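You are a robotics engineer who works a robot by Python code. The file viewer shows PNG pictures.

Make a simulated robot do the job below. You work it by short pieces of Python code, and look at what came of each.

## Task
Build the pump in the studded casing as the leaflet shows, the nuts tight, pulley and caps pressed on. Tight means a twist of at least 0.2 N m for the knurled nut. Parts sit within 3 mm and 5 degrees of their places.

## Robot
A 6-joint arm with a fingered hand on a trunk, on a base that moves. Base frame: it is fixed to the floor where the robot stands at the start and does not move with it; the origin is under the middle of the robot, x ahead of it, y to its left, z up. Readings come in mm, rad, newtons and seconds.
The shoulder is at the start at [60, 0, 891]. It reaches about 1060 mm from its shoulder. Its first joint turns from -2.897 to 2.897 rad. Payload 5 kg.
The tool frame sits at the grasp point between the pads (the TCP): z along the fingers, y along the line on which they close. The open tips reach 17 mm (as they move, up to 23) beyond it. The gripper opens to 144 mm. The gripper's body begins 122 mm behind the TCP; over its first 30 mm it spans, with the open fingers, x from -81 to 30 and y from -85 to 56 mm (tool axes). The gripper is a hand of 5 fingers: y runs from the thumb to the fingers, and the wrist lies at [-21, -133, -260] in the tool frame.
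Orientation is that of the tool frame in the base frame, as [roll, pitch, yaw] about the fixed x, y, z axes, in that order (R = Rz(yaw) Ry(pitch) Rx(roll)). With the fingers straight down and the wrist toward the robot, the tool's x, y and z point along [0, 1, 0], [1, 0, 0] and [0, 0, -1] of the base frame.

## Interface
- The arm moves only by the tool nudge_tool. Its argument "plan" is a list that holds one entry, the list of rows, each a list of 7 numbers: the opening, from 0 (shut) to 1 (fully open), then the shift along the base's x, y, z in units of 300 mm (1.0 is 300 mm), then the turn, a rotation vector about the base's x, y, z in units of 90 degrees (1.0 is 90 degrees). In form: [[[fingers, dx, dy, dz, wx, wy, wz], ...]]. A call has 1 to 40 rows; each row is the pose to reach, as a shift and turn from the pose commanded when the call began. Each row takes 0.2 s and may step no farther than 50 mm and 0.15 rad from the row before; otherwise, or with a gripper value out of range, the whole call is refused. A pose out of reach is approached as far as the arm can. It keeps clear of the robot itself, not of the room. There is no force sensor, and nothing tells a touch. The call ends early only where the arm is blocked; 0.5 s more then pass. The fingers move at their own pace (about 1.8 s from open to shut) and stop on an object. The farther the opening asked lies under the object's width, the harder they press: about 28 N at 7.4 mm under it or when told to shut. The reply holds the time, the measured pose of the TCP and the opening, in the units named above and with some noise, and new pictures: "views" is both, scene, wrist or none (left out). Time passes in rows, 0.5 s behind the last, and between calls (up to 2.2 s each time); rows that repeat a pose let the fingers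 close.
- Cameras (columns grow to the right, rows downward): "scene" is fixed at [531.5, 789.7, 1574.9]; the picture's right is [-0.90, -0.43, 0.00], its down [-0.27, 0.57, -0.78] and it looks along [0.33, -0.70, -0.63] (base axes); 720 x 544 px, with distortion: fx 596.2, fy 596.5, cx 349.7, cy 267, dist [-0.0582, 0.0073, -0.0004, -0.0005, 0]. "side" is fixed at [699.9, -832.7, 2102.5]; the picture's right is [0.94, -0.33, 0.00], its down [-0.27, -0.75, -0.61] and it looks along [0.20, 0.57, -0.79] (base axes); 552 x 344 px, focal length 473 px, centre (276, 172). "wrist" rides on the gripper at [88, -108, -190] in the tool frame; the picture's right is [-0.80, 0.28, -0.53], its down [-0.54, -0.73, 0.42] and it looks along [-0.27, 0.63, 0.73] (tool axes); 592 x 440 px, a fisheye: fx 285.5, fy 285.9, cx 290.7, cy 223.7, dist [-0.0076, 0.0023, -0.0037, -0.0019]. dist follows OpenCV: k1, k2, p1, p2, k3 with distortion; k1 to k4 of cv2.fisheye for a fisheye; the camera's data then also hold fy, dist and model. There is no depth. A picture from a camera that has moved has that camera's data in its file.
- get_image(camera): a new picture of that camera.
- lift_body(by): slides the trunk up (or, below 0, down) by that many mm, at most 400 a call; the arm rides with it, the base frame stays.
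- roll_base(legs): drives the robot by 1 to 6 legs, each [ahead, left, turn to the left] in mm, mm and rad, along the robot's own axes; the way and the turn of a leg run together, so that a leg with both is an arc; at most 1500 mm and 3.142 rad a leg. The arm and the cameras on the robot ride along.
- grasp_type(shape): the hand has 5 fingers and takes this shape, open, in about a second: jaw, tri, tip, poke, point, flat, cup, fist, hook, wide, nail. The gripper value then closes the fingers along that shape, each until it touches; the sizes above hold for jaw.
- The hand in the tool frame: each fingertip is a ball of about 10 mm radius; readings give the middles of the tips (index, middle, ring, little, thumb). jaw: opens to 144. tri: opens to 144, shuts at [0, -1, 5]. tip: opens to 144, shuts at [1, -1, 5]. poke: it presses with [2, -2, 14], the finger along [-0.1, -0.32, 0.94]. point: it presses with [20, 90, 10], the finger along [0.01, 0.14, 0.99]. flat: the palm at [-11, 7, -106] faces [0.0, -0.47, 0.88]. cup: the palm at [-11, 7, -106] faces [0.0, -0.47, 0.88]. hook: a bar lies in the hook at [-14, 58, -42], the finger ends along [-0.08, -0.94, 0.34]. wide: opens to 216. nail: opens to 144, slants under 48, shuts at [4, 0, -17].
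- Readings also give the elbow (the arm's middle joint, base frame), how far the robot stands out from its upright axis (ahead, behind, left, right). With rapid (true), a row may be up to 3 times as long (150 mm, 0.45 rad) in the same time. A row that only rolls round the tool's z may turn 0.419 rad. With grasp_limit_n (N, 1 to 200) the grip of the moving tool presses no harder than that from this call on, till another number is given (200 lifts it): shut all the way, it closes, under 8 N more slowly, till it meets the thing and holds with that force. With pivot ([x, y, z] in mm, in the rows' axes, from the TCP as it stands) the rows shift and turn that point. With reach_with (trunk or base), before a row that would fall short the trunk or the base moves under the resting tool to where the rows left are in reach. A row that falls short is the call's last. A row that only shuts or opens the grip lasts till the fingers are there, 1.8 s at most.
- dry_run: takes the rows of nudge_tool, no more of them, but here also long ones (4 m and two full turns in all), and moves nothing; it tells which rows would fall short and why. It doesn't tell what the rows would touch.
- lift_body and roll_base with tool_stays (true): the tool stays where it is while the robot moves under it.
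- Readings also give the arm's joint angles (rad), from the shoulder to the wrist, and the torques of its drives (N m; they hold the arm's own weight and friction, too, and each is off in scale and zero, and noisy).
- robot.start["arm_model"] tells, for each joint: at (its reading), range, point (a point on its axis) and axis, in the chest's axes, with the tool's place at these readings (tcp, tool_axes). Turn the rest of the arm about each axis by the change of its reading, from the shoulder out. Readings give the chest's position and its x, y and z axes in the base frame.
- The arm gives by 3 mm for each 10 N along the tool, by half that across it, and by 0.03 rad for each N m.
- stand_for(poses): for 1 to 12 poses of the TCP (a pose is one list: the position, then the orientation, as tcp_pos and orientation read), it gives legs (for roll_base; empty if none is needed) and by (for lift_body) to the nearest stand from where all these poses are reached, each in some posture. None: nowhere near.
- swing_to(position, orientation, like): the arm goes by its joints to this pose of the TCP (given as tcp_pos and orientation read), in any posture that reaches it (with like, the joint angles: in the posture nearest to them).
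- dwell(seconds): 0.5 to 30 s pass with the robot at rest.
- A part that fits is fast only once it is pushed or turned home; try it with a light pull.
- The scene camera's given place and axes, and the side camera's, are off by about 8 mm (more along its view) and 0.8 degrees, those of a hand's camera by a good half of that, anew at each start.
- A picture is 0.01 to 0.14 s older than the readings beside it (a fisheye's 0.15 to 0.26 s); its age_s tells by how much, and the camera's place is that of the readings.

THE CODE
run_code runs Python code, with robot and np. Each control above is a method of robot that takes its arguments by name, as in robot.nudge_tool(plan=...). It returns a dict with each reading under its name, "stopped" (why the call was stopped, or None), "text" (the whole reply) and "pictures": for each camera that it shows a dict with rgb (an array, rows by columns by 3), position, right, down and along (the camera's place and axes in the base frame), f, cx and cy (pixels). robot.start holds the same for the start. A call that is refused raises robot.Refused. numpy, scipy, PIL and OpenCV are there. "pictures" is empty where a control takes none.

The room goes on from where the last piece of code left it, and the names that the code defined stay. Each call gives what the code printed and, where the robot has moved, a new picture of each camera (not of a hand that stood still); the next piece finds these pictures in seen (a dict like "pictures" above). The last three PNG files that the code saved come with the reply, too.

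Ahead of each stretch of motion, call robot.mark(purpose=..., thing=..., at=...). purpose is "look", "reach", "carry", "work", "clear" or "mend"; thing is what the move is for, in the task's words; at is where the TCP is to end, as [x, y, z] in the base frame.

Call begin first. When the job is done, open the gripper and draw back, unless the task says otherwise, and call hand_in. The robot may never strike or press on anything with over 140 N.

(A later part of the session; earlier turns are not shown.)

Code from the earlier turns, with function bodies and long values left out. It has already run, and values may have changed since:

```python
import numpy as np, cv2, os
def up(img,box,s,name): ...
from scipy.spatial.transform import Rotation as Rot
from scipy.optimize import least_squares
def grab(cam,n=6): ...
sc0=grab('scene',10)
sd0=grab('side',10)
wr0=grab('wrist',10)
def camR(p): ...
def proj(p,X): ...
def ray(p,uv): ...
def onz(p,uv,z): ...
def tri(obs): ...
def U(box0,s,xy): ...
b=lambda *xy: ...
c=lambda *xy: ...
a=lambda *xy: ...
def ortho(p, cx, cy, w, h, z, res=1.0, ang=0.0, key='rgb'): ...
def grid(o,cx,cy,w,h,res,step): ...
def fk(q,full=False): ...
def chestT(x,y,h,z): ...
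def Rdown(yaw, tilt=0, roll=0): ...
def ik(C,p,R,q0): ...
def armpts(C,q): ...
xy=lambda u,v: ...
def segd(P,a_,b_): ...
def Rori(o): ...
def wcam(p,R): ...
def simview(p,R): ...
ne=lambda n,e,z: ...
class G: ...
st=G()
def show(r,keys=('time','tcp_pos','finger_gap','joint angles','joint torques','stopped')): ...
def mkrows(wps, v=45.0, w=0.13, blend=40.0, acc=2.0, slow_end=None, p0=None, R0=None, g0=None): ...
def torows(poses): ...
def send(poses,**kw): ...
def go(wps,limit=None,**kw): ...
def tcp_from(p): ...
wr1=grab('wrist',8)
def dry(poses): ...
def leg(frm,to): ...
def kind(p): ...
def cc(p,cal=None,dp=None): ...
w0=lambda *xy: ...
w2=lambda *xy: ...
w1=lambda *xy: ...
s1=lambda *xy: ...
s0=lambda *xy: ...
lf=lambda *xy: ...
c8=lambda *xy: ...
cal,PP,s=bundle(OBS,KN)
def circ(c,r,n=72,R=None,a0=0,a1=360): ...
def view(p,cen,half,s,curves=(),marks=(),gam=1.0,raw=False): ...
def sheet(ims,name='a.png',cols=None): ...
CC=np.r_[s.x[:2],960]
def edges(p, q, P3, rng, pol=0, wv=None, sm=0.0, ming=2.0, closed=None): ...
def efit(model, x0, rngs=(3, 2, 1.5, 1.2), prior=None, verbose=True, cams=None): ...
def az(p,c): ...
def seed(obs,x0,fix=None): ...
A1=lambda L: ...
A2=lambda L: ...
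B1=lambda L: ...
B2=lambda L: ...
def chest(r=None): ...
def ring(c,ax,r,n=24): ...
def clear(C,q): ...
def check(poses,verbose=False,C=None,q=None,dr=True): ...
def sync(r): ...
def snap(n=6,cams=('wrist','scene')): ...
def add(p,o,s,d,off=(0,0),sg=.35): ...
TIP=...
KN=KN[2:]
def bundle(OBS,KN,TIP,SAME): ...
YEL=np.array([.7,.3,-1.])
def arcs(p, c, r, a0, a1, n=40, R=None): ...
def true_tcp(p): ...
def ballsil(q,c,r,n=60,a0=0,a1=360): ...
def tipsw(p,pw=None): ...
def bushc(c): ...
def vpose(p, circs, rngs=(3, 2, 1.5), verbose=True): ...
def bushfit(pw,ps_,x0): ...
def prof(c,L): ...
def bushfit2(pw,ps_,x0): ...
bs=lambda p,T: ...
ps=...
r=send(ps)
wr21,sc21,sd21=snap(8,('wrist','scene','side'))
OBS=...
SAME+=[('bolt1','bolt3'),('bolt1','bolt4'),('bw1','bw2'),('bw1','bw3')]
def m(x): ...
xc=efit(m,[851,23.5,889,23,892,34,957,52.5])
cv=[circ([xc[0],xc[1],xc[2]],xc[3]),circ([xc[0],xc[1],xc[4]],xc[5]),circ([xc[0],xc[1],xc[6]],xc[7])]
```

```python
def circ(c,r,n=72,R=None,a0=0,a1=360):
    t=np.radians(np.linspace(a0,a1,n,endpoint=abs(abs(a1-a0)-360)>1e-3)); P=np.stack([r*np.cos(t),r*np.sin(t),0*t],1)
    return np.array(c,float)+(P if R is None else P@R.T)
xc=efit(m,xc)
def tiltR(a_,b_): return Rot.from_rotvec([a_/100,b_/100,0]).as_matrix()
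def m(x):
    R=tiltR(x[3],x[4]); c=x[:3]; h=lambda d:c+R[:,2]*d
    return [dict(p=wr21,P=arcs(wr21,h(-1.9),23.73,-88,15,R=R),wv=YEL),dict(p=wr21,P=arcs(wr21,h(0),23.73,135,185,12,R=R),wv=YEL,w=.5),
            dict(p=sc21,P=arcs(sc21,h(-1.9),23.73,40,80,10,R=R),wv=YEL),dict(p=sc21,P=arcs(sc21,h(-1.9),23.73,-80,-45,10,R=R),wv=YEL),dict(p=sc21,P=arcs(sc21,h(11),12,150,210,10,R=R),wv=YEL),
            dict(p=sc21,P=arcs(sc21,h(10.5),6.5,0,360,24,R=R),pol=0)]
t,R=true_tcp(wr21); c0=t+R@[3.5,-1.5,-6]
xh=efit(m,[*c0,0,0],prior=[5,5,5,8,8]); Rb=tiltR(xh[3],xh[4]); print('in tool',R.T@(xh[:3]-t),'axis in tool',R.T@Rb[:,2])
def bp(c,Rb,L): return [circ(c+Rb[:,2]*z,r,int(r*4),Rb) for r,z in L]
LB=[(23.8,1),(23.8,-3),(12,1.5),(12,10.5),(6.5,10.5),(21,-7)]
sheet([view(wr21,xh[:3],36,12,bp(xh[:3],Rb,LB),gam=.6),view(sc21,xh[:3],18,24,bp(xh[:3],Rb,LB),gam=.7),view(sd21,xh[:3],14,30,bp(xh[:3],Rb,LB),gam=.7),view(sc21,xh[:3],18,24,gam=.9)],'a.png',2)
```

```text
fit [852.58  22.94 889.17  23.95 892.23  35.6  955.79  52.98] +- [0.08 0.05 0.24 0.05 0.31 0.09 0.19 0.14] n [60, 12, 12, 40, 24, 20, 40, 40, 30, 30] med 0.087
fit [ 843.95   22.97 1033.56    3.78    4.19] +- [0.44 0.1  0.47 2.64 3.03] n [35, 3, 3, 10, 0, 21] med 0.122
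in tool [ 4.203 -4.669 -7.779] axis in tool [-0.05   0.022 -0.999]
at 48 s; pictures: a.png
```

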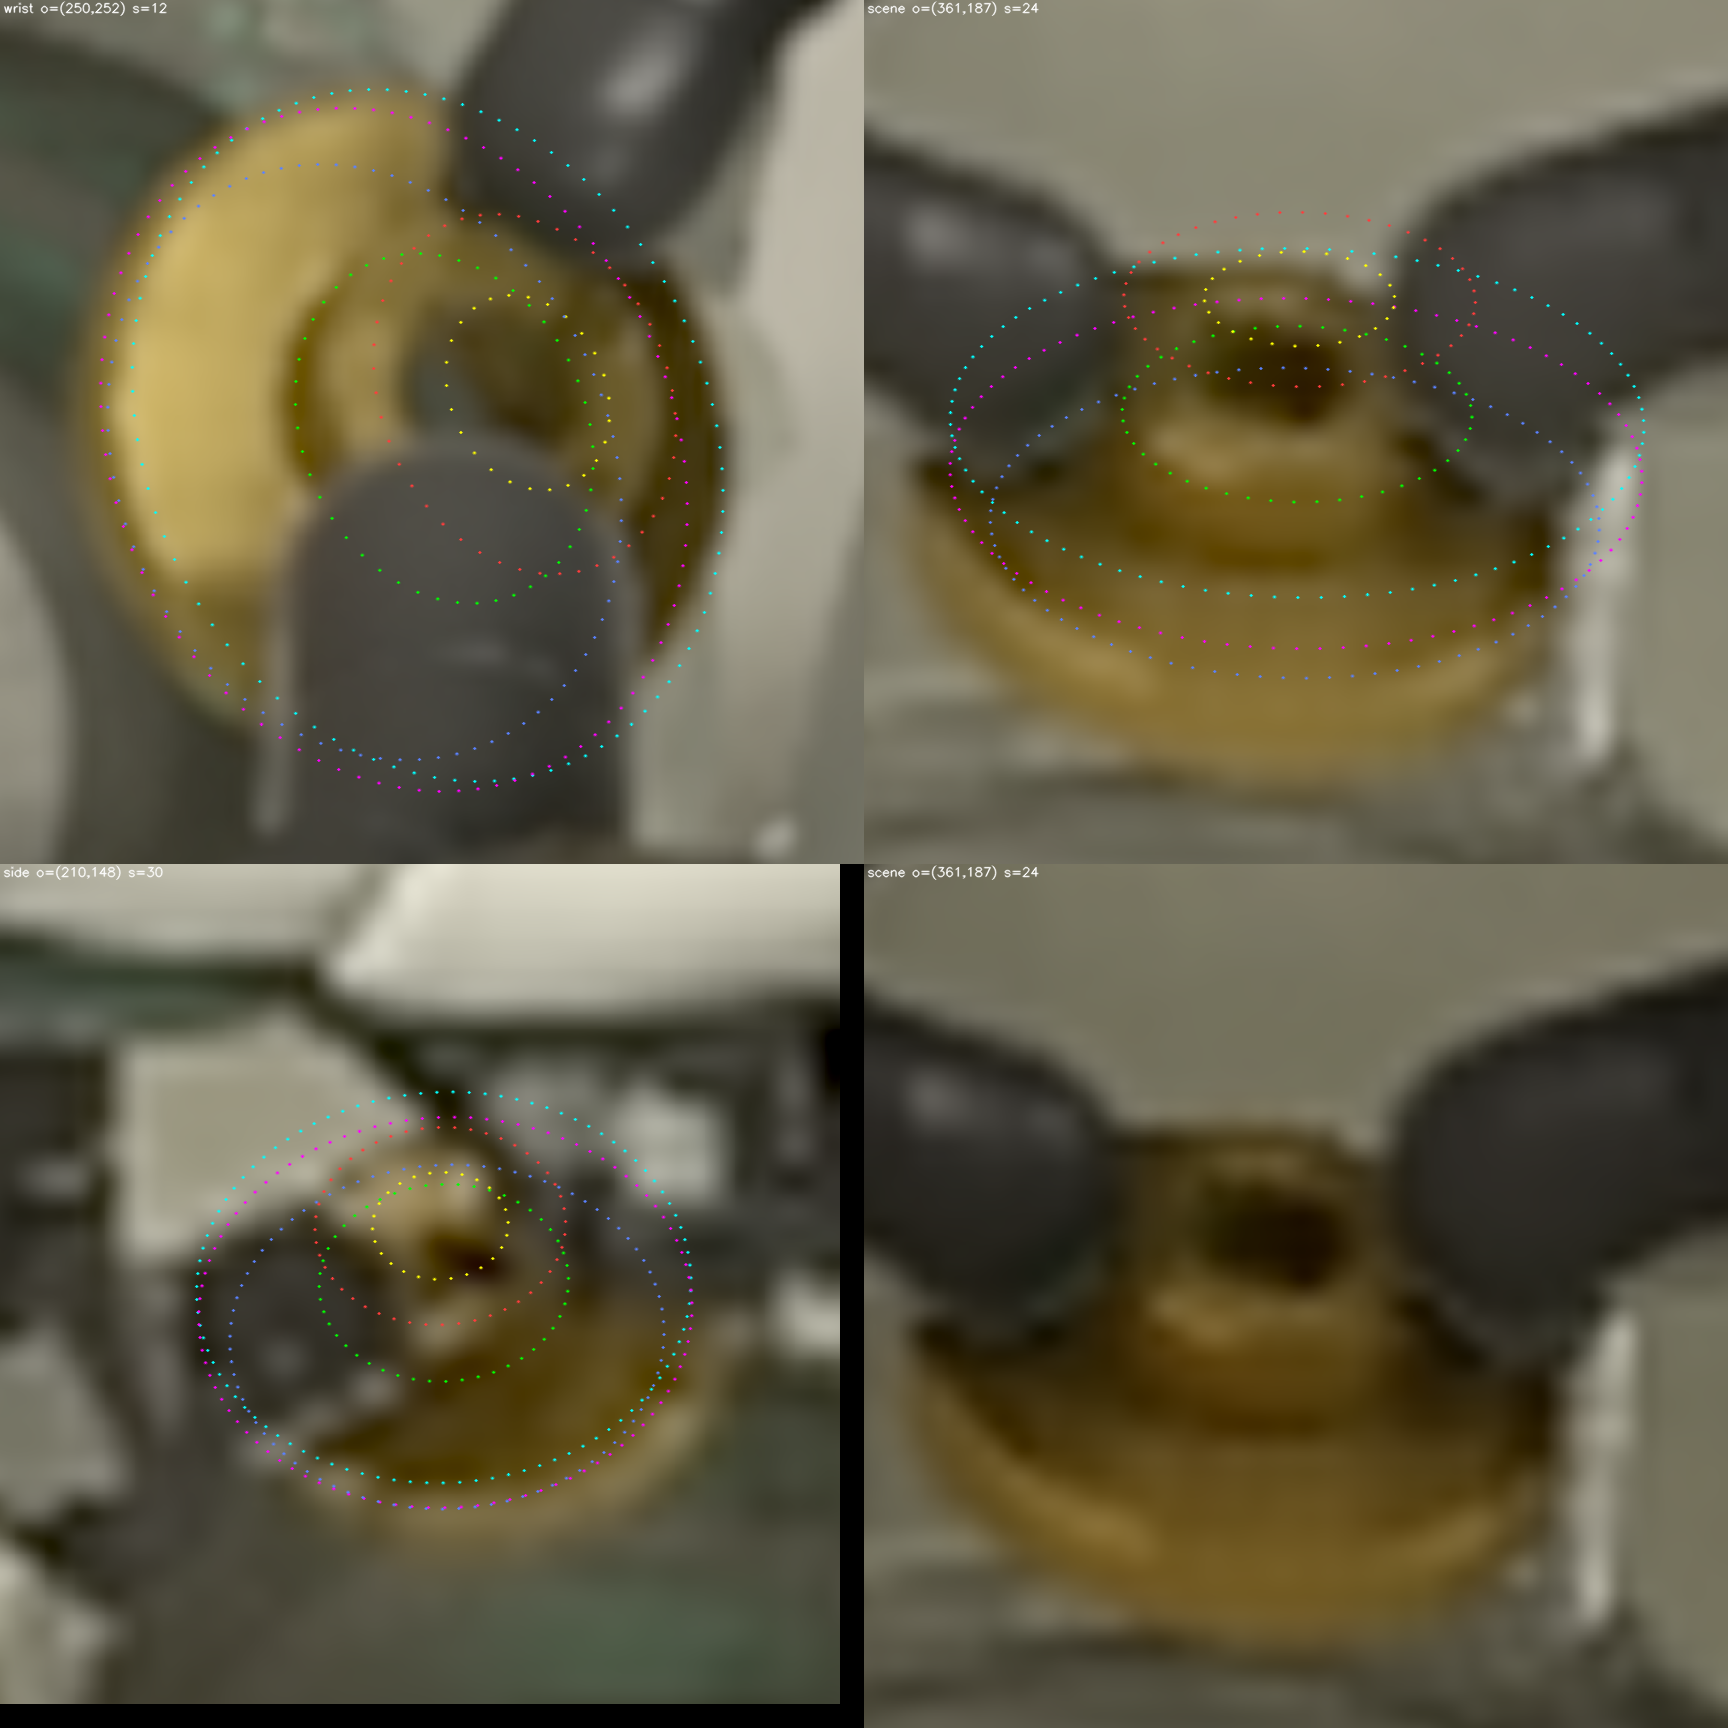

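```python
def pfit(items,x0,shape,prior=None):
    # items: (picture, curve index, [uv...]); shape(x)-> list of 3D curves (or single points)
    qs={id(p):cc(p) for p,_,_ in items}; x0=np.array(x0,float)
    def f(x):
        cv=shape(x); r=[]
        for p,k,uvs in items:
            uv=proj(qs[id(p)],cv[k])
            for u in uvs:
                if len(uv)==1: r+=list(uv[0]-u); continue
                d=np.linalg.norm(uv-u,axis=1); i=min(max(d.argmin(),1),len(uv)-2); t=uv[i+1]-uv[i-1]; t/=np.linalg.norm(t); r.append(t[0]*(u[1]-uv[i,1])-t[1]*(u[0]-uv[i,0]))
        if prior is not None: r+=list((x-x0)/prior*.3)
        return np.array(r)
    s=least_squares(f,x0,loss='soft_l1',f_scale=.5); print('pfit',s.x.round(2),'res',s.fun.round(1)); return s.x
def shp(x):
    R=tiltR(x[3],x[4]); h=lambda d:x[:3]+R[:,2]*d
    return [circ(h(0),23.8,200,R),circ(h(-x[5]),23.8,200,R),circ(h(10),12,120,R),h(10)[None],circ(h(0),12,120,R)]
Wz=lambda L:[U((250,252),12,v) for v in L]; Sz=lambda L:[U((361,187),24,(v[0]-864,v[1])) for v in L]; Dz=lambda L:[U((210,148),30,(v[0],v[1]-864)) for v in L]
xh=pfit([(wr21,1,Wz([(75,400),(130,220),(110,570),(200,700),(240,125)])),(wr21,0,Wz([(730,460),(700,320),(700,600),(400,97)])),(wr21,2,Wz([(315,390),(660,420),(350,290)])),(wr21,3,Wz([(490,395)])),
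 (sc21,1,Sz([(1280,792),(1100,755),(960,640),(1460,750)])),(sc21,0,Sz([(905,470)])),(sc21,3,Sz([(1272,368)])),(sc21,4,Sz([(1280,572)])),(sc21,2,Sz([(1270,272)])),(sd21,1,Dz([(470,1570),(650,1500),(735,1370)]))],[*xh[:2],1029,0,0,6],shp,prior=[9,9,9,30,30,1.5])
Rb=tiltR(xh[3],xh[4]); print('in tool',R.T@(xh[:3]-t),'axis in tool',R.T@Rb[:,2])
LB=[(23.8,0),(23.8,-xh[5]),(12,0),(12,10),(6.5,10)]
sheet([view(wr21,xh[:3],36,8,bp(xh[:3],Rb,LB),gam=.6),view(sc21,xh[:3],18,16,bp(xh[:3],Rb,LB),gam=.7),view(sd21,xh[:3],14,20,bp(xh[:3],Rb,LB),gam=.7)],'a.png')
```

```text
pfit [ 847.98   22.44 1027.56   -2.17  -15.05    6.25] res [-0.5  0.2 -0.7  0.   0.8 -0.  -0.3  0.  -0.6  0.7  0.7 -0.1  0.1  0.2  0.6  0.5 -0.5  0.2 -0.  -0.2  0.2 -1.  -0.2  0.3  0.1 -0.1  0.1 -0.  -0.  -0.  -0.2
  0. ]
in tool [ 2.204 -1.114 -1.792] axis in tool [ 0.077 -0.134 -0.988]
at 48 s; pictures: a.png
```

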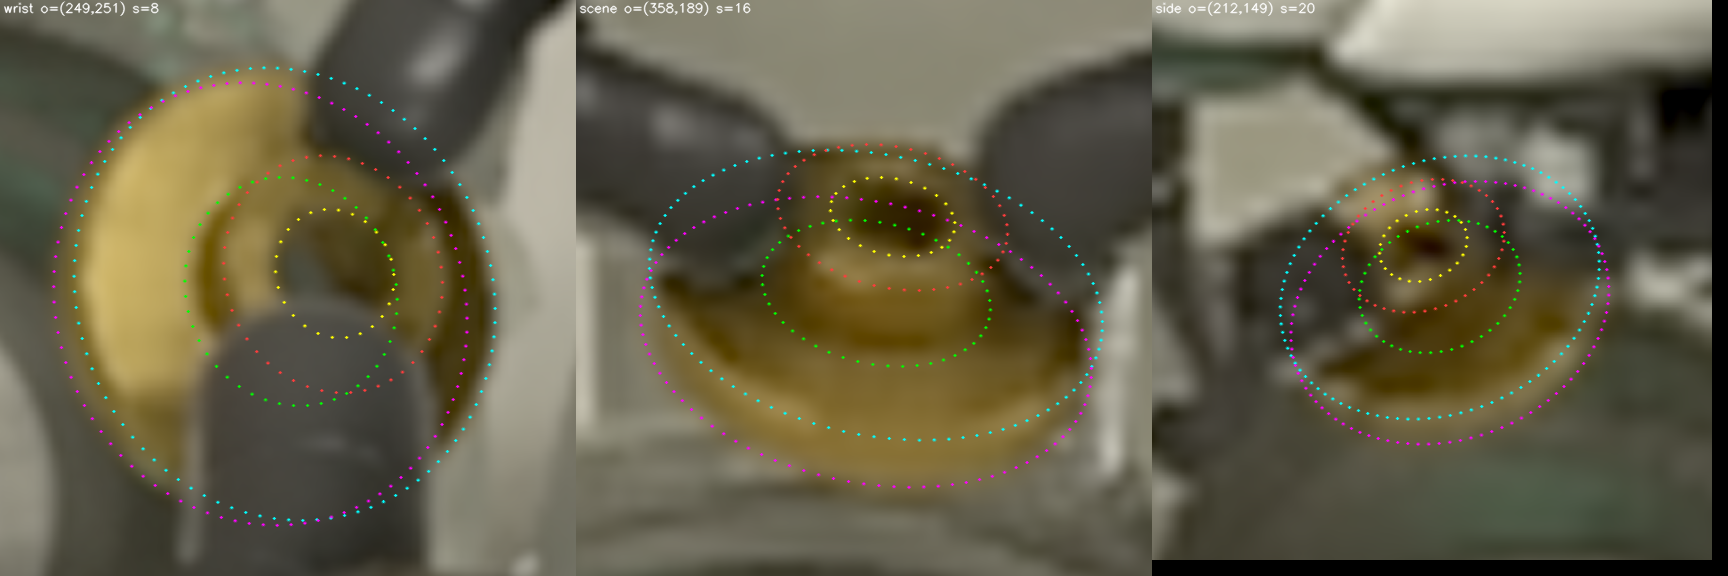

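```python
def onplane(p,uv,t,R,xv):
    q=cc(p); o=R.T@(q['position']-t); d=R.T@ray(q,uv)[0]; return o+d*(xv-o[0])/d[0]
E_=lambda *v:U((325,135),11,v)
for nm,uv,xv in[('thIP',(922,692),14),('thMCP',(1020,385),16),('ixDIP',(300,697),14),('ixPIP',(142,540),18),('midPIP',(350,515),-2),('midDIP',(612,445),-2),('thTip',(705,722),3.3),('ixTip',(450,718),5)]:
    print(nm,onplane(sc21,E_(*uv),t,R,xv).round(1))
AXC=np.array([852.58,22.85])
STUD=np.array([PP['stud1'][:2],PP['stud2'][:2],PP['stud3'][:2]]); print(np.linalg.norm(STUD-AXC,axis=1),np.degrees(np.arctan2(*(STUD-AXC).T[::-1])))
def m(x):
    return [dict(p=wr21,P=arcs(wr21,[*AXC,x[0]],x[1],10,50,12)),dict(p=wr21,P=arcs(wr21,[*AXC,x[0]],x[1],-75,-30,12)),dict(p=sc0,P=arcs(sc0,[*AXC,x[0]],x[1],150,215,20)),dict(p=sd0,P=arcs(sd0,[*AXC,x[0]],x[1],130,170,12)),dict(p=sd0,P=arcs(sd0,[*AXC,x[0]],x[1],215,260,12))]
xr=efit(m,[968.5,63.5],(2,1.5,1))
cv=[circ([*AXC,xr[0]],xr[1],100),circ([*AXC,xr[0]],58,100),circ([*AXC,956],53,100)]
sheet([view(wr21,(235,300),65,7,cv,gam=.8),view(sc0,CC,46,10,cv,gam=.8)],'a.png')
```

```text
thIP [ 14.  -52.1 -30.2]
thMCP [ 16.  -62.2 -83.1]
ixDIP [ 14.   39.1 -24.5]
ixPIP [ 18.   62.  -52.6]
midPIP [ -2.   33.  -46.3]
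midDIP [ -2.   -5.1 -60. ]
thTip [  3.3 -20.9 -16.5]
ixTip [  5.   17.1 -16.3]
[62.494 71.629 62.223] [-95.828 137.463  21.767]
fit [966.26  63.86] +- [0.47 0.26] n [11, 6, 19, 10, 10] med 0.259
at 48 s; pictures: a.png
```

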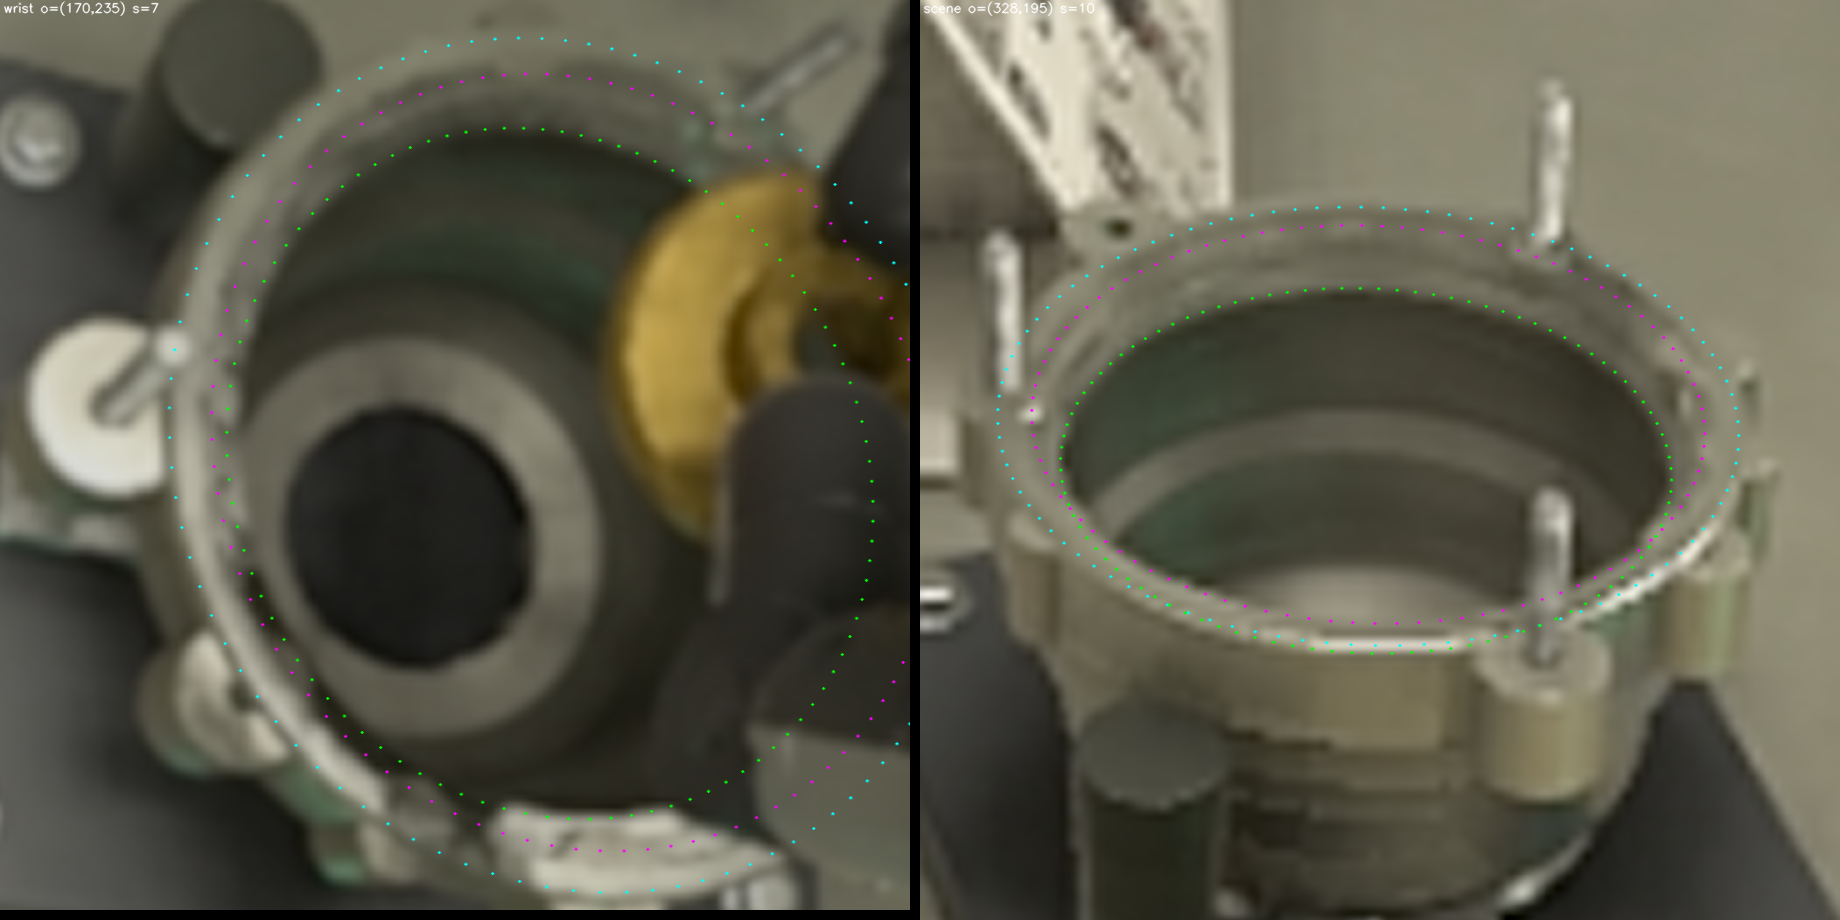

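```python
held=np.array([2.2,-1.1,-1.8]); axt=np.array([0.077,-0.134,-0.988])
def level(yaw,axt,frac=1.0):
    a_=-np.array(axt)/np.linalg.norm(axt); v=np.cross(a_,[0,0,1.]); ang=np.arcsin(np.linalg.norm(v))*frac
    return Rdown(yaw)@Rot.from_rotvec(v/np.linalg.norm(v)*ang).as_matrix()
Rr=level(-3,axt,.9); print(Rr@axt)
ERR=np.array([0.8,-0.3,0.6])
at=lambda z,R_,h=None:np.r_[AXC,z]-R_@(held if h is None else h)-ERR
ps=mkrows([(at(1003,Rr),Rr,None),(at(957,Rr),Rr,None)],v=14,w=.09,blend=8); check(ps,dr=False)
r=send(ps); print(r['fingertips'])
wr22,sc22=snap(6)
sheet([view(wr22,(270,290),75,6,gam=.65),view(sc22,CC+[0,0,15],50,9,gam=.7)],'a.png')
```

```text
[-0.013  0.008  1.   ]
n 10 min clear [216  64 349] max dq 0.05 min|q6| 0.69 q end [-0.96  0.27  0.    2.15 -1.04  0.78  1.76]
{'time': 49.9, 'tcp_pos': [853.5, 20.7, 955.4], 'finger_gap': 14.7, 'joint angles': [-0.956, 0.269, 0.0, 2.155, -1.042, 0.777, 1.756], 'joint torques': [-0.93, -14.84, -0.73, -16.3, -1.19, -0.06, -0.04], 'stopped': None} yaw -2.66 z [-0.115  0.076 -0.99 ] chest z 1180.1
  rows 10 err [ 1.  -0.3  1.1] [ 0.001 -0.002  0.002]
[[3.2, 16.8, -15.8], [-11.8, -3.1, -83.2], [-35.5, -6.0, -92.9], [-53.5, -7.4, -99.1], [4.1, -19.6, -16.8]]
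  cam-tcp err [ 0.37  0.18 -0.36] [ 0.002 -0.     0.005]
at 50 s; pictures: scene, wrist, side, a.png
```

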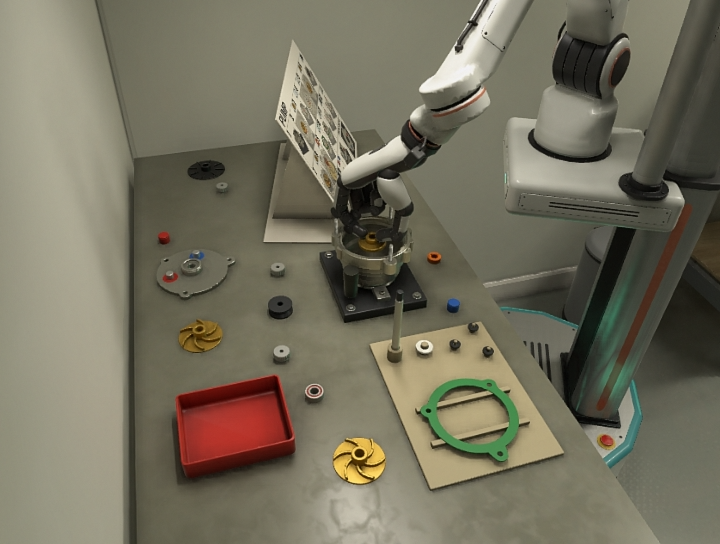

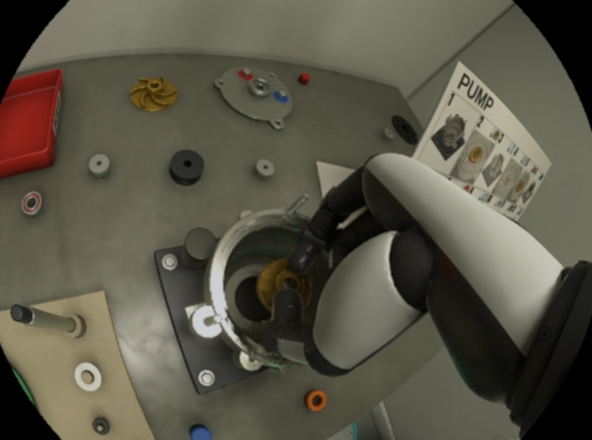

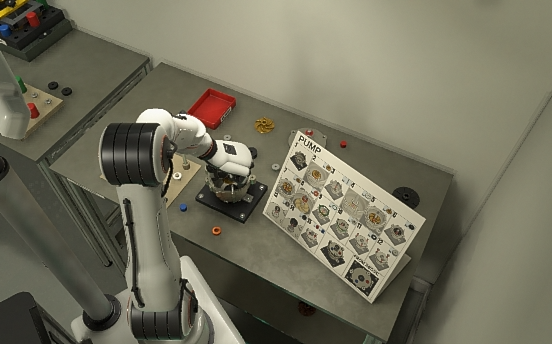

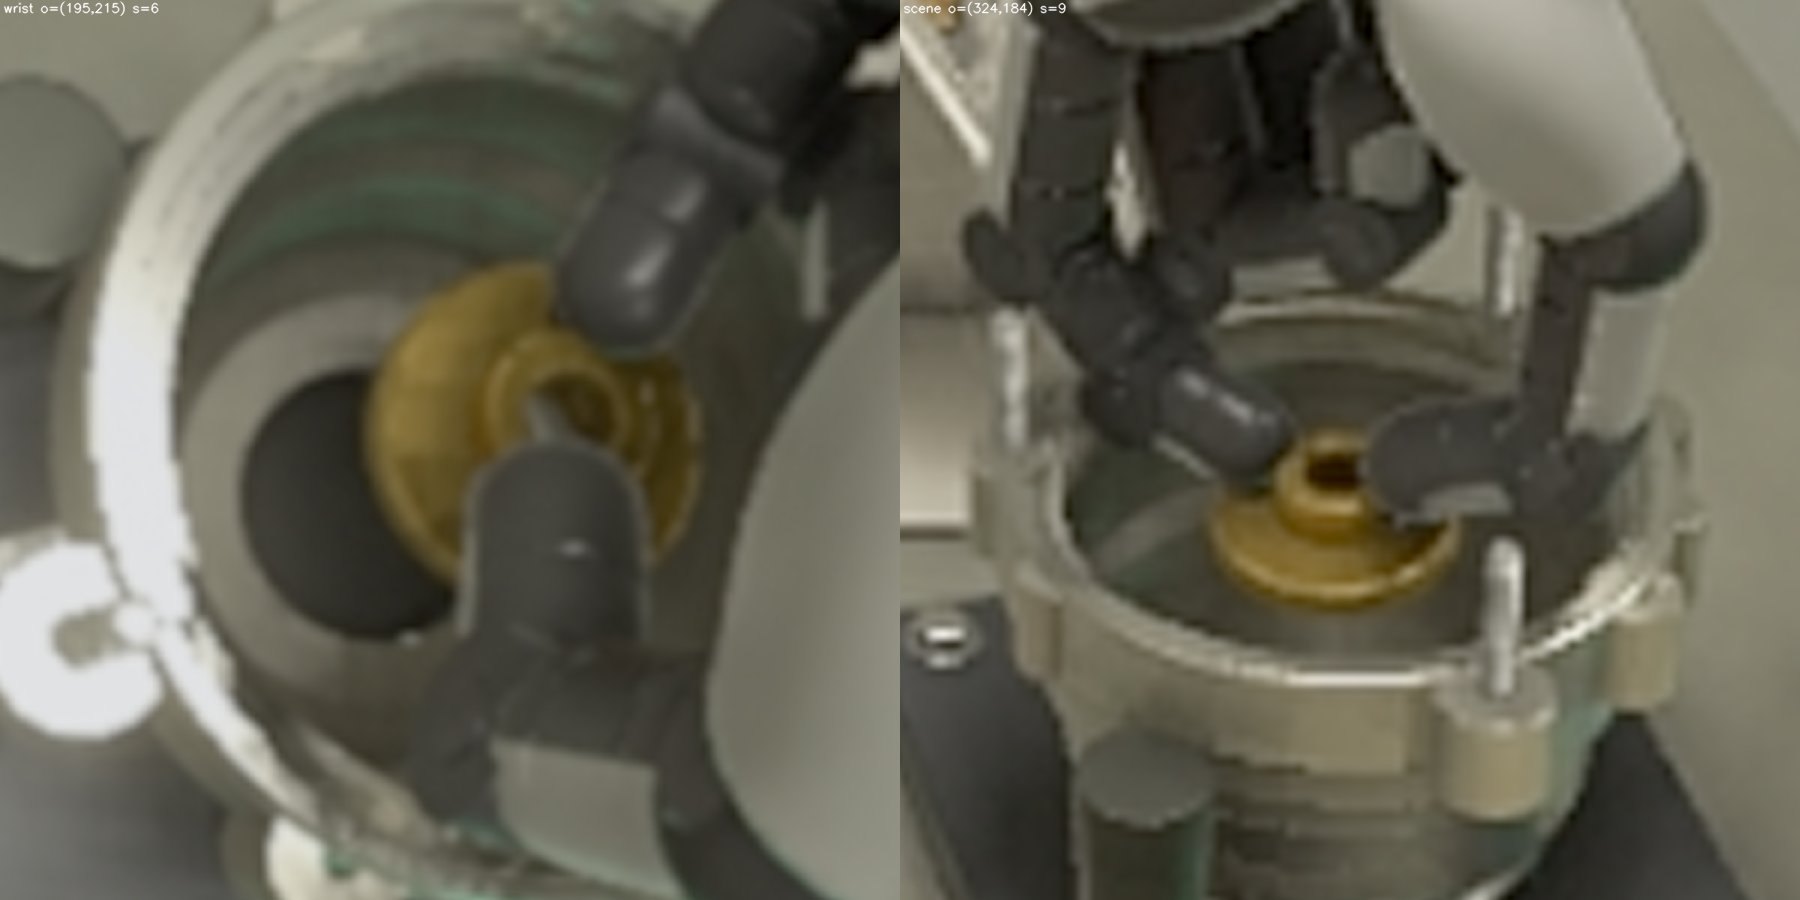

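```python
def lm_pose(p,obs,circs=()):
    # pose of a wrist view from picked landmarks (name,uv) and known circles
    def f(x):
        q=cc(p,dp=x); return np.r_[np.ravel([(proj(q,PP[n])[0]-uv)/.35 for n,uv in obs]),x/[.6,.6,.6,2,2,2]]
    s=least_squares(f,np.zeros(6),loss='soft_l1'); p['dp']=s.x; print('dp',s.x.round(2),'res',(s.fun[:-6]*.35).round(1))
LMC={'nutA':(12.3,{}),'nutB':(12.3,{}),'pulley':(19.5,{}),'washer':(14.,{}),'orange':(12.5,{}),'bolt2':(7.5,{}),'bolt3':(7.5,{}),'post':(12.,{})}
def lmfit(p,name,rad=None,arc=None,fitr=True,rngs=(3,2,1.5),**kw):
    c_=PP[name]; r0=rad or LMC[name][0]; a0,a1=arc or (0,360)
    x=efit(lambda x:[dict(p=p,P=arcs(p,[x[0],x[1],c_[2]],x[2] if fitr else r0,a0,a1,36),**kw)],[c_[0],c_[1],r0],rngs,verbose=False,prior=[50,50,50 if fitr else .01])
    return proj(cc(p),[x[0],x[1],c_[2]])[0],x
for n in LMC:
    print(n,[(lmfit(p,n)[1]-[*PP[n][:2],0]).round(2).tolist() for p in(wr21,wr22,sc0)])
```

```text
nutA [[-0.16, -0.22, 12.88], [-0.78, -0.34, 12.75], [-0.41, 0.42, 12.62]]
nutB [[-0.22, 0.16, 12.74], [-1.38, 0.84, 12.61], [-0.41, 1.12, 12.59]]
pulley [[0.24, -0.09, 20.86], [-0.83, 0.06, 20.84], [0.15, 0.57, 20.95]]
washer [[-0.21, 0.54, 13.99], [-0.79, 1.06, 13.97], [0.27, -1.27, 13.85]]
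orange [[-0.17, -0.72, 12.42], [-0.99, 1.22, 12.72], [-0.38, 0.27, 6.26]]
bolt2 [[0.16, 0.22, 8.16], [-0.47, 1.19, 8.07], [-3.53, 3.53, 4.63]]
bolt3 [[-0.33, 0.25, 8.08], [-0.59, 0.91, 8.08], [1.91, 1.16, 6.38]]
post [[0.98, -0.1, 13.43], [0.41, 0.11, 13.56], [0.87, -1.1, 13.9]]
at 50 s; pictures: none, as the robot has not moved
```

```python
LMC={'nutA':(12.75,None),'nutB':(12.7,None),'pulley':(20.85,None),'washer':(13.98,None),'orange':(12.5,None),'bolt2':(8.1,None),'bolt3':(8.08,None),'post':(13.5,(100,330)),'hole':(23.95,None),'cone':(35.6,(60,300)),'bear':(13.5,None),'blue':(10.5,(90,270))}
PP['hole']=np.array([852.58,22.94,889.17]); PP['cone']=np.array([852.58,22.94,892.23])
def autoobs(p,names,sg=.2,arcsd={}):
    global OBS
    out={}
    for n in names:
        uv,x=lmfit(p,n,arc=arcsd.get(n,LMC[n][1]),fitr=(arcsd.get(n,LMC[n][1]) is None))
        OBS=[o for o in OBS if not(o[0] is p and o[1]==n)]+[(p,n,uv,sg)]; out[n]=(x-[*PP[n][:2],0]).round(1).tolist()
    print(out)
autoobs(wr21,['nutA','nutB','pulley','washer','bolt2','bolt3','hole','cone'])
autoobs(wr22,['nutA','nutB','pulley','washer','bolt2','bolt3','hole'],arcsd={'hole':(-110,95)})
autoobs(sc0,['nutA','nutB','pulley','washer'],.2)
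OBS+=[(sd0,'hole',proj(cc(sd0),PP['hole'])[0],.25),(sd0,'cone',proj(cc(sd0),PP['cone'])[0],.25)]
add(wr22,(195,215),6,dict(stud2=(135,624,.3)))
bundle(OBS,KN,TIP,SAME); print({k:PP[k].round(2).tolist() for k in('hole','cone','washer','stud1','stud2','stud3','shafttop')}); print('true-cmd',(true_tcp(wr22)[0]-st.p).round(2))
t,R=true_tcp(wr22)
def m(x):
    Rb=tiltR(x[3],x[4]); h=lambda d:x[:3]+Rb[:,2]*d
    return [dict(p=wr22,P=arcs(wr22,h(-4),x[5],-88,15,R=Rb),wv=YEL),dict(p=wr22,P=arcs(wr22,h(-.5),x[5],130,185,12,R=Rb),wv=YEL),
            dict(p=sc22,P=arcs(sc22,h(-4),x[5],-80,80,30,R=Rb),wv=YEL),dict(p=sc22,P=arcs(sc22,h(9),11.5,155,205,8,R=Rb),wv=YEL),dict(p=sc22,P=arcs(sc22,h(9),6.8,0,360,24,R=Rb)),dict(p=wr22,P=arcs(wr22,h(9),6.8,120,330,20,R=Rb))]
xh=efit(m,[*(t+R@held),0,0,23.8],prior=[5,5,5,10,10,.3]); Rb=tiltR(xh[3],xh[4]); print('in tool',R.T@(xh[:3]-t))
LB=[(23.8,0),(23.8,-5),(12,0),(12,9),(6.8,9)]
sheet([view(wr22,xh[:3],36,12,bp(xh[:3],Rb,LB),gam=.6),view(sc22,xh[:3],18,24,bp(xh[:3],Rb,LB),gam=.7)],'a.png')
```

```text
{'nutA': [-0.2, -0.2, 12.9], 'nutB': [-0.2, 0.2, 12.7], 'pulley': [0.2, -0.1, 20.9], 'washer': [-0.2, 0.5, 14.0], 'bolt2': [0.2, 0.2, 8.2], 'bolt3': [-0.3, 0.3, 8.1], 'hole': [0.0, -0.0, 24.0], 'cone': [-0.0, -0.0, 35.6]}
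{'nutA': [-0.8, -0.3, 12.8], 'nutB': [-1.4, 0.8, 12.6], 'pulley': [-0.8, 0.1, 20.8], 'washer': [-0.8, 1.1, 14.0], 'bolt2': [-0.5, 1.2, 8.1], 'bolt3': [-0.6, 0.9, 8.1], 'hole': [-0.8, 1.1, 24.0]}
{'nutA': [-0.4, 0.4, 12.6], 'nutB': [-0.4, 1.1, 12.6], 'pulley': [0.2, 0.6, 20.9], 'washer': [0.3, -1.3, 13.9]}
rms 0.51 [('scene', 'leafTR', [-1.0, -1.9]), ('wrist', 'shafttop', [0.2, 2.8]), ('wrist', 'bush', [2.1, -0.1]), ('wrist', 'stud3', [1.1, -1.8])]
tips [-0.9  0.8  1.2  0.8 -1.1 -1.1  0.1 -0.3]
{'scene': array([-1.58,  2.2 ,  0.1 ,  1.57, -3.81, 12.78]), 'side': array([ 0.56, -1.08, -5.46,  4.64,  0.89, -2.03]), 'wrist': array([ 1.56, -3.51, -4.01, -2.23, -4.81,  3.45])} sd wrist [0.49 0.52 0.88 1.39 1.27 1.36] sd pts [0.67 0.73 1.01]
   dp [-0.1  0.1  0.1 -0.1 -0.6  2.1]
   dp [ 0.5 -0.1  0.3  0.4 -0.1 -1.3]
   dp [-0.2  0.  -0.1 -0.4  0.1  0.7]
   dp [-0.1 -0.1 -0.1 -0.1  0.1 -1.3]
   dp [-0.3 -0.1 -0.3  0.5  0.5 -0.4]
   dp [-0.1  0.7 -0.1 -0.3  0.2 -0.3]
   dp [ 0.4 -0.5  0.5  0.2  0.1  1. ]
{'hole': [852.48, 23.16, 888.71], 'cone': [852.34, 23.13, 892.04], 'washer': [703.79, 145.1, 877.94], 'stud1': [845.96, -39.11, 999.2], 'stud2': [799.28, 71.51, 999.21], 'stud3': [909.95, 46.18, 999.12], 'shafttop': [741.47, 178.35, 1005.56]}
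true-cmd [ 0.75 -0.3   0.14]
fit [852.74  22.43 957.    -5.25  -3.77  23.9 ] +- [0.13 0.14 0.24 1.   1.68 0.1 ] n [40, 12, 30, 8, 19, 19] med 0.094
in tool [ 1.834 -0.92  -2.307]
at 50 s; pictures: a.png
```

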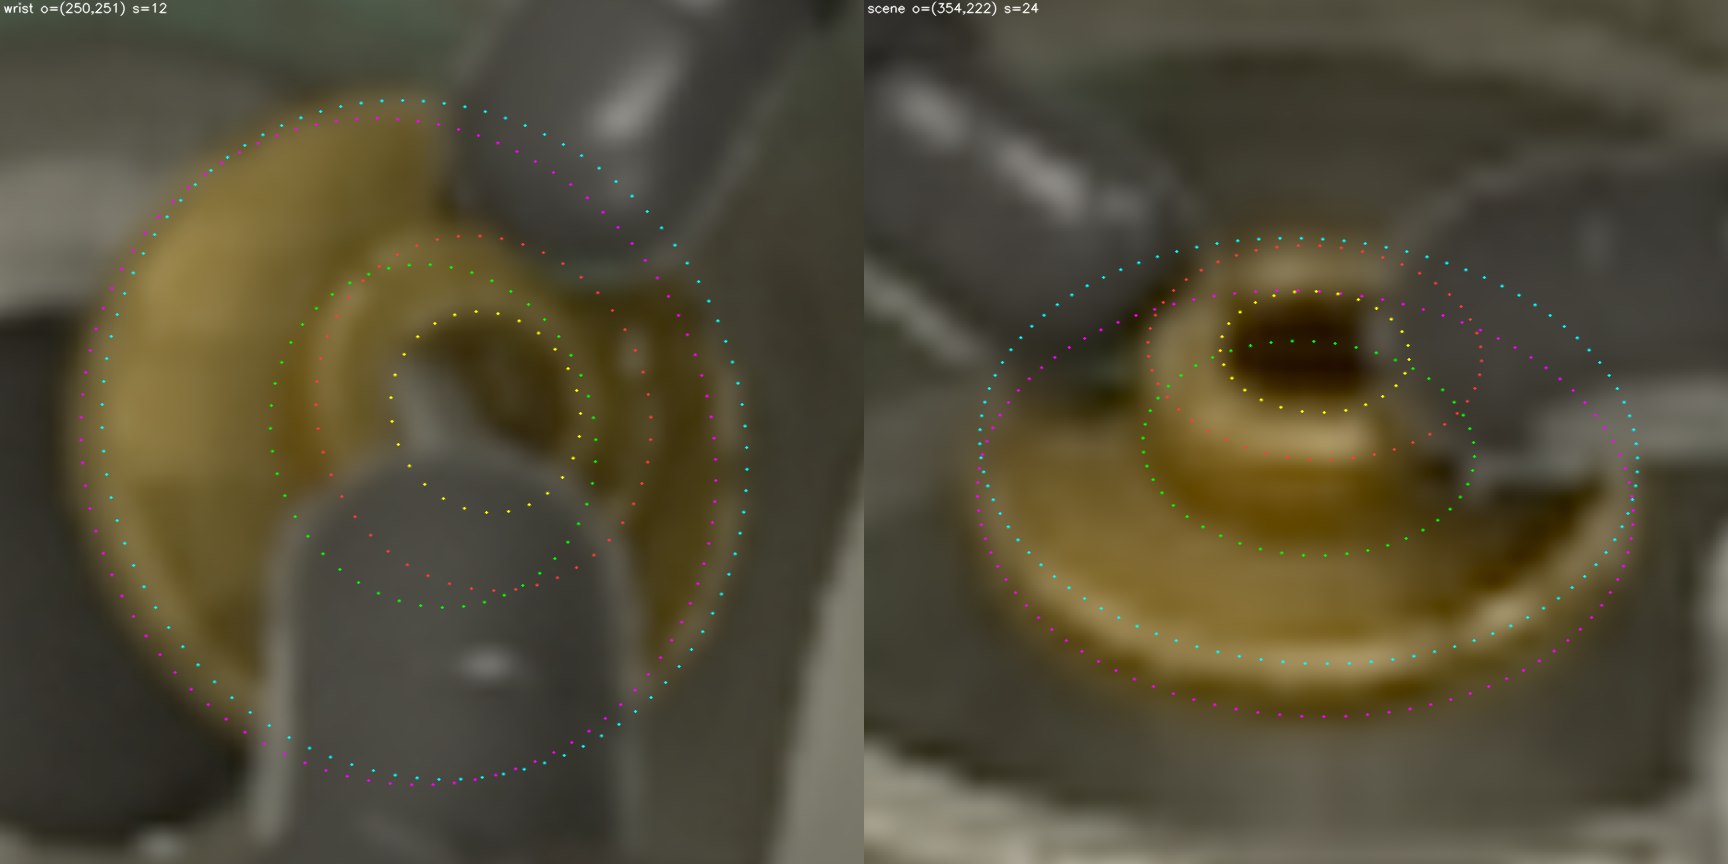

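```python
AXC=np.array([852.45,23.15])
D=Rot.from_rotvec([0.042,0.028,0]).as_matrix(); c_=xh[:3]
p1=st.p+(D@(t-c_)-(t-c_))+np.r_[AXC-c_[:2],0]; R1_=D@st.R
ps=[((st.p+p1)/2,Rot.from_rotvec([0.021,0.014,0]).as_matrix()@st.R,0.),(p1,R1_,0.),(p1,R1_,0.),(p1,R1_,0.),(p1,R1_,25.)]
r=send(ps); print(r['fingertips'])
wr23,sc23,sd23=snap(6,('wrist','scene','side'))
sheet([view(wr23,(260,295),65,7,gam=.65),view(sd23,CC-[0,0,30],30,15,gam=.7)],'a.png')
```

```text
{'time': 52.2, 'tcp_pos': [849.9, 21.7, 955.4], 'finger_gap': 24.9, 'joint angles': [-0.937, 0.25, 0.0, 2.176, -1.011, 0.717, 1.77], 'joint torques': [1.83, -14.8, -0.7, -15.56, -1.24, 0.35, 0.05], 'stopped': None} yaw -2.77 z [-0.14   0.119 -0.983] chest z 1180.1
  rows 5 err [-2.3 -0.2  1.2] [ 0.001 -0.004 -0.006]
[[3.1, 22.1, -16.4], [-12.5, -5.2, -72.6], [-35.5, -9.1, -83.0], [-51.8, -10.8, -92.2], [4.3, -25.4, -16.8]]
  cam-tcp err [-0.68  0.2   1.97] [ 0.001 -0.005 -0.002]
at 52 s; pictures: scene, wrist, side, a.png
```

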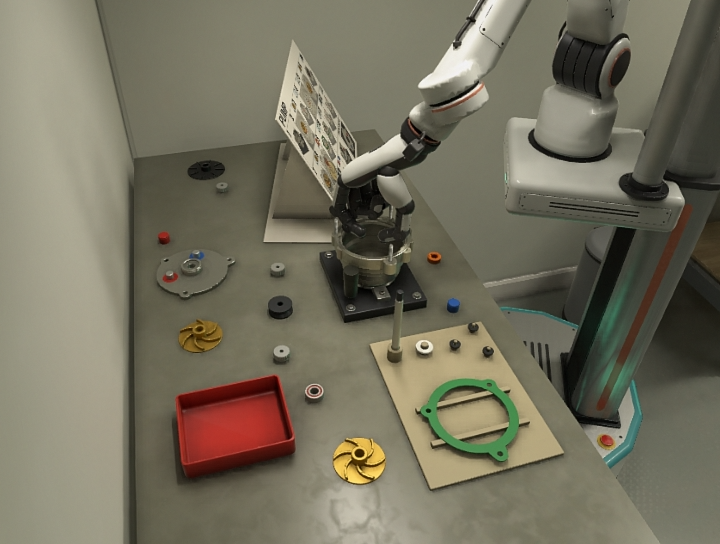

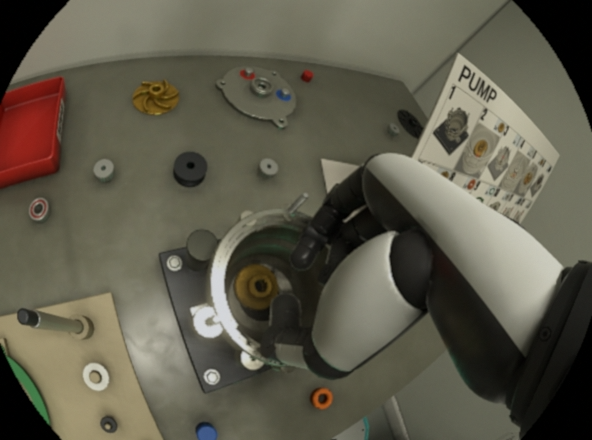

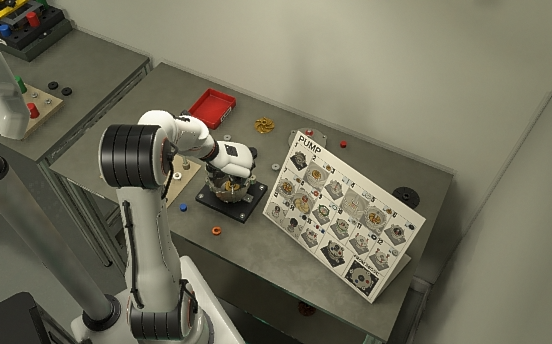

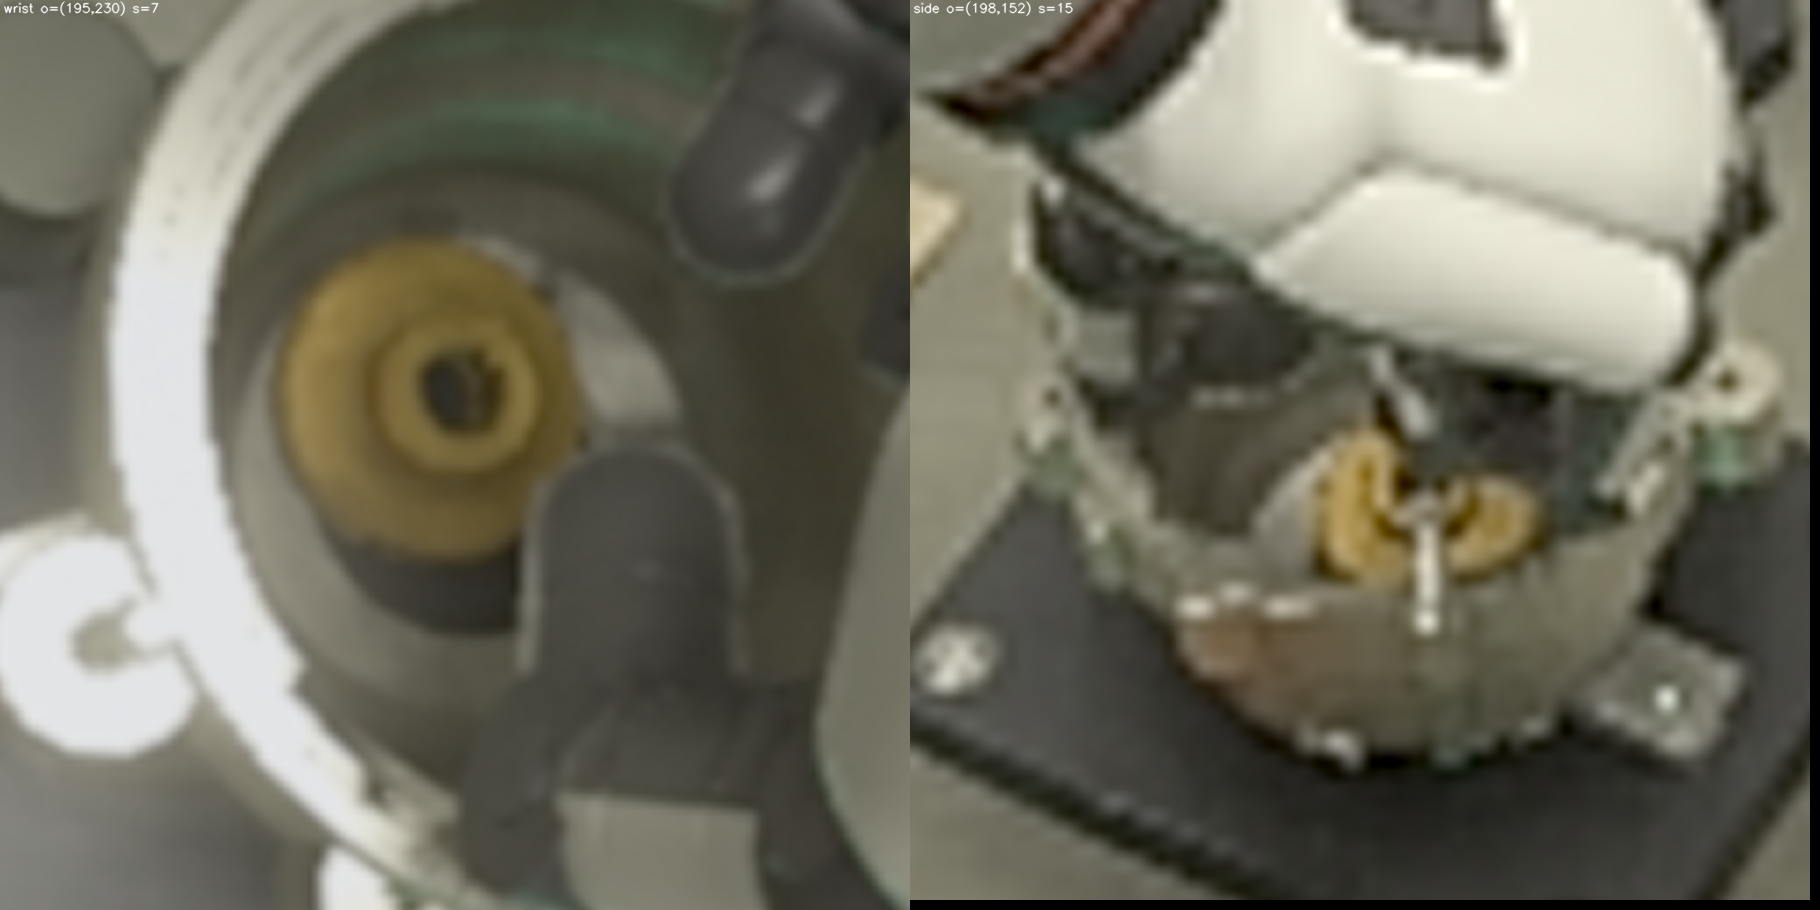

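```python
LMR={'nutA':12.8,'nutB':12.7,'pulley':20.85,'washer':13.98,'bolt2':8.1,'bolt3':8.08}
def lmpose(p,names,extra=(),verbose=True):
    p.pop('dp',None); obs=list(extra)
    for n in names:
        uv,x=lmfit(p,n,rad=LMR.get(n)); obs.append((n,uv))
    def f(x):
        q=cc(p,dp=x); return np.r_[np.ravel([(proj(q,PP[n])[0]-uv)/.2 for n,uv in obs]),x/[.6,.6,.6,2,2,2]]
    s=least_squares(f,np.zeros(6),loss='soft_l1'); p['dp']=s.x
    if verbose: print('dp',s.x.round(2),'res',(s.fun[:-6]*.2).round(1),'true-cmd',(true_tcp(p)[0]-p['cmd'][0]).round(2))
    return obs
lmpose(wr23,LMR)
def shp(x):
    R=tiltR(x[3],x[4]); h=lambda d:x[:3]+R[:,2]*d
    return [circ(h(-2),23.8,200,R),circ(h(9),12,120,R),h(9)[None]]
Wz=lambda L:[U((195,230),7,v) for v in L]; Dz=lambda L:[U((198,152),15,(v[0]-910,v[1])) for v in L]
xq=pfit([(wr23,0,Wz([(277,390),(330,272),(430,240),(540,290),(583,420),(440,560),(320,495)])),(wr23,2,Wz([(461,390)])),(wr23,1,Wz([(380,390),(540,395),(460,473),(460,315)])),(sd23,0,Dz([(1320,520),(1540,525),(1365,425)]))],[865,23,897,0,-15],shp,prior=[20,20,6,30,30])
Rb=tiltR(xq[3],xq[4]); print('axis',Rb[:,2],'bore top',xq[:3]+Rb[:,2]*9)
cv=bp(xq[:3],Rb,LB)+[circ(PP['hole'],23.95)]
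sheet([view(wr23,(258,295),40,10,cv,gam=.65),view(sd23,xq[:3],16,25,cv,gam=.7)],'a.png')
sheet([view(wr22,(50,325),(50,30),9,gam=.8),view(wr21,(75,240),(30,45),9,gam=.8),view(sc0,(398,325),(20,42),10,gam=.8)],'b.png')
```

```text
dp [ 0.48  0.16 -1.21  0.41  0.52  0.53] res [ 0.  -0.1 -0.2  0.2 -0.  -0.1 -0.  -0.1  0.1 -0.1  0.   0.1] true-cmd [-0.2   0.36  0.77]
pfit [859.6   33.11 897.16   7.23  -4.82] res [ 0.1  0.1 -0.3  0.1 -0.1 -0.  -0.9  0.1  0.   0.1  0.  -0.2 -1.2 -0.2  0.   0.5 -0.1  0.2  0.   0.1  0.1]
axis [-0.048 -0.072  0.996] bore top [859.165  32.461 906.124]
at 52 s; pictures: a.png
```

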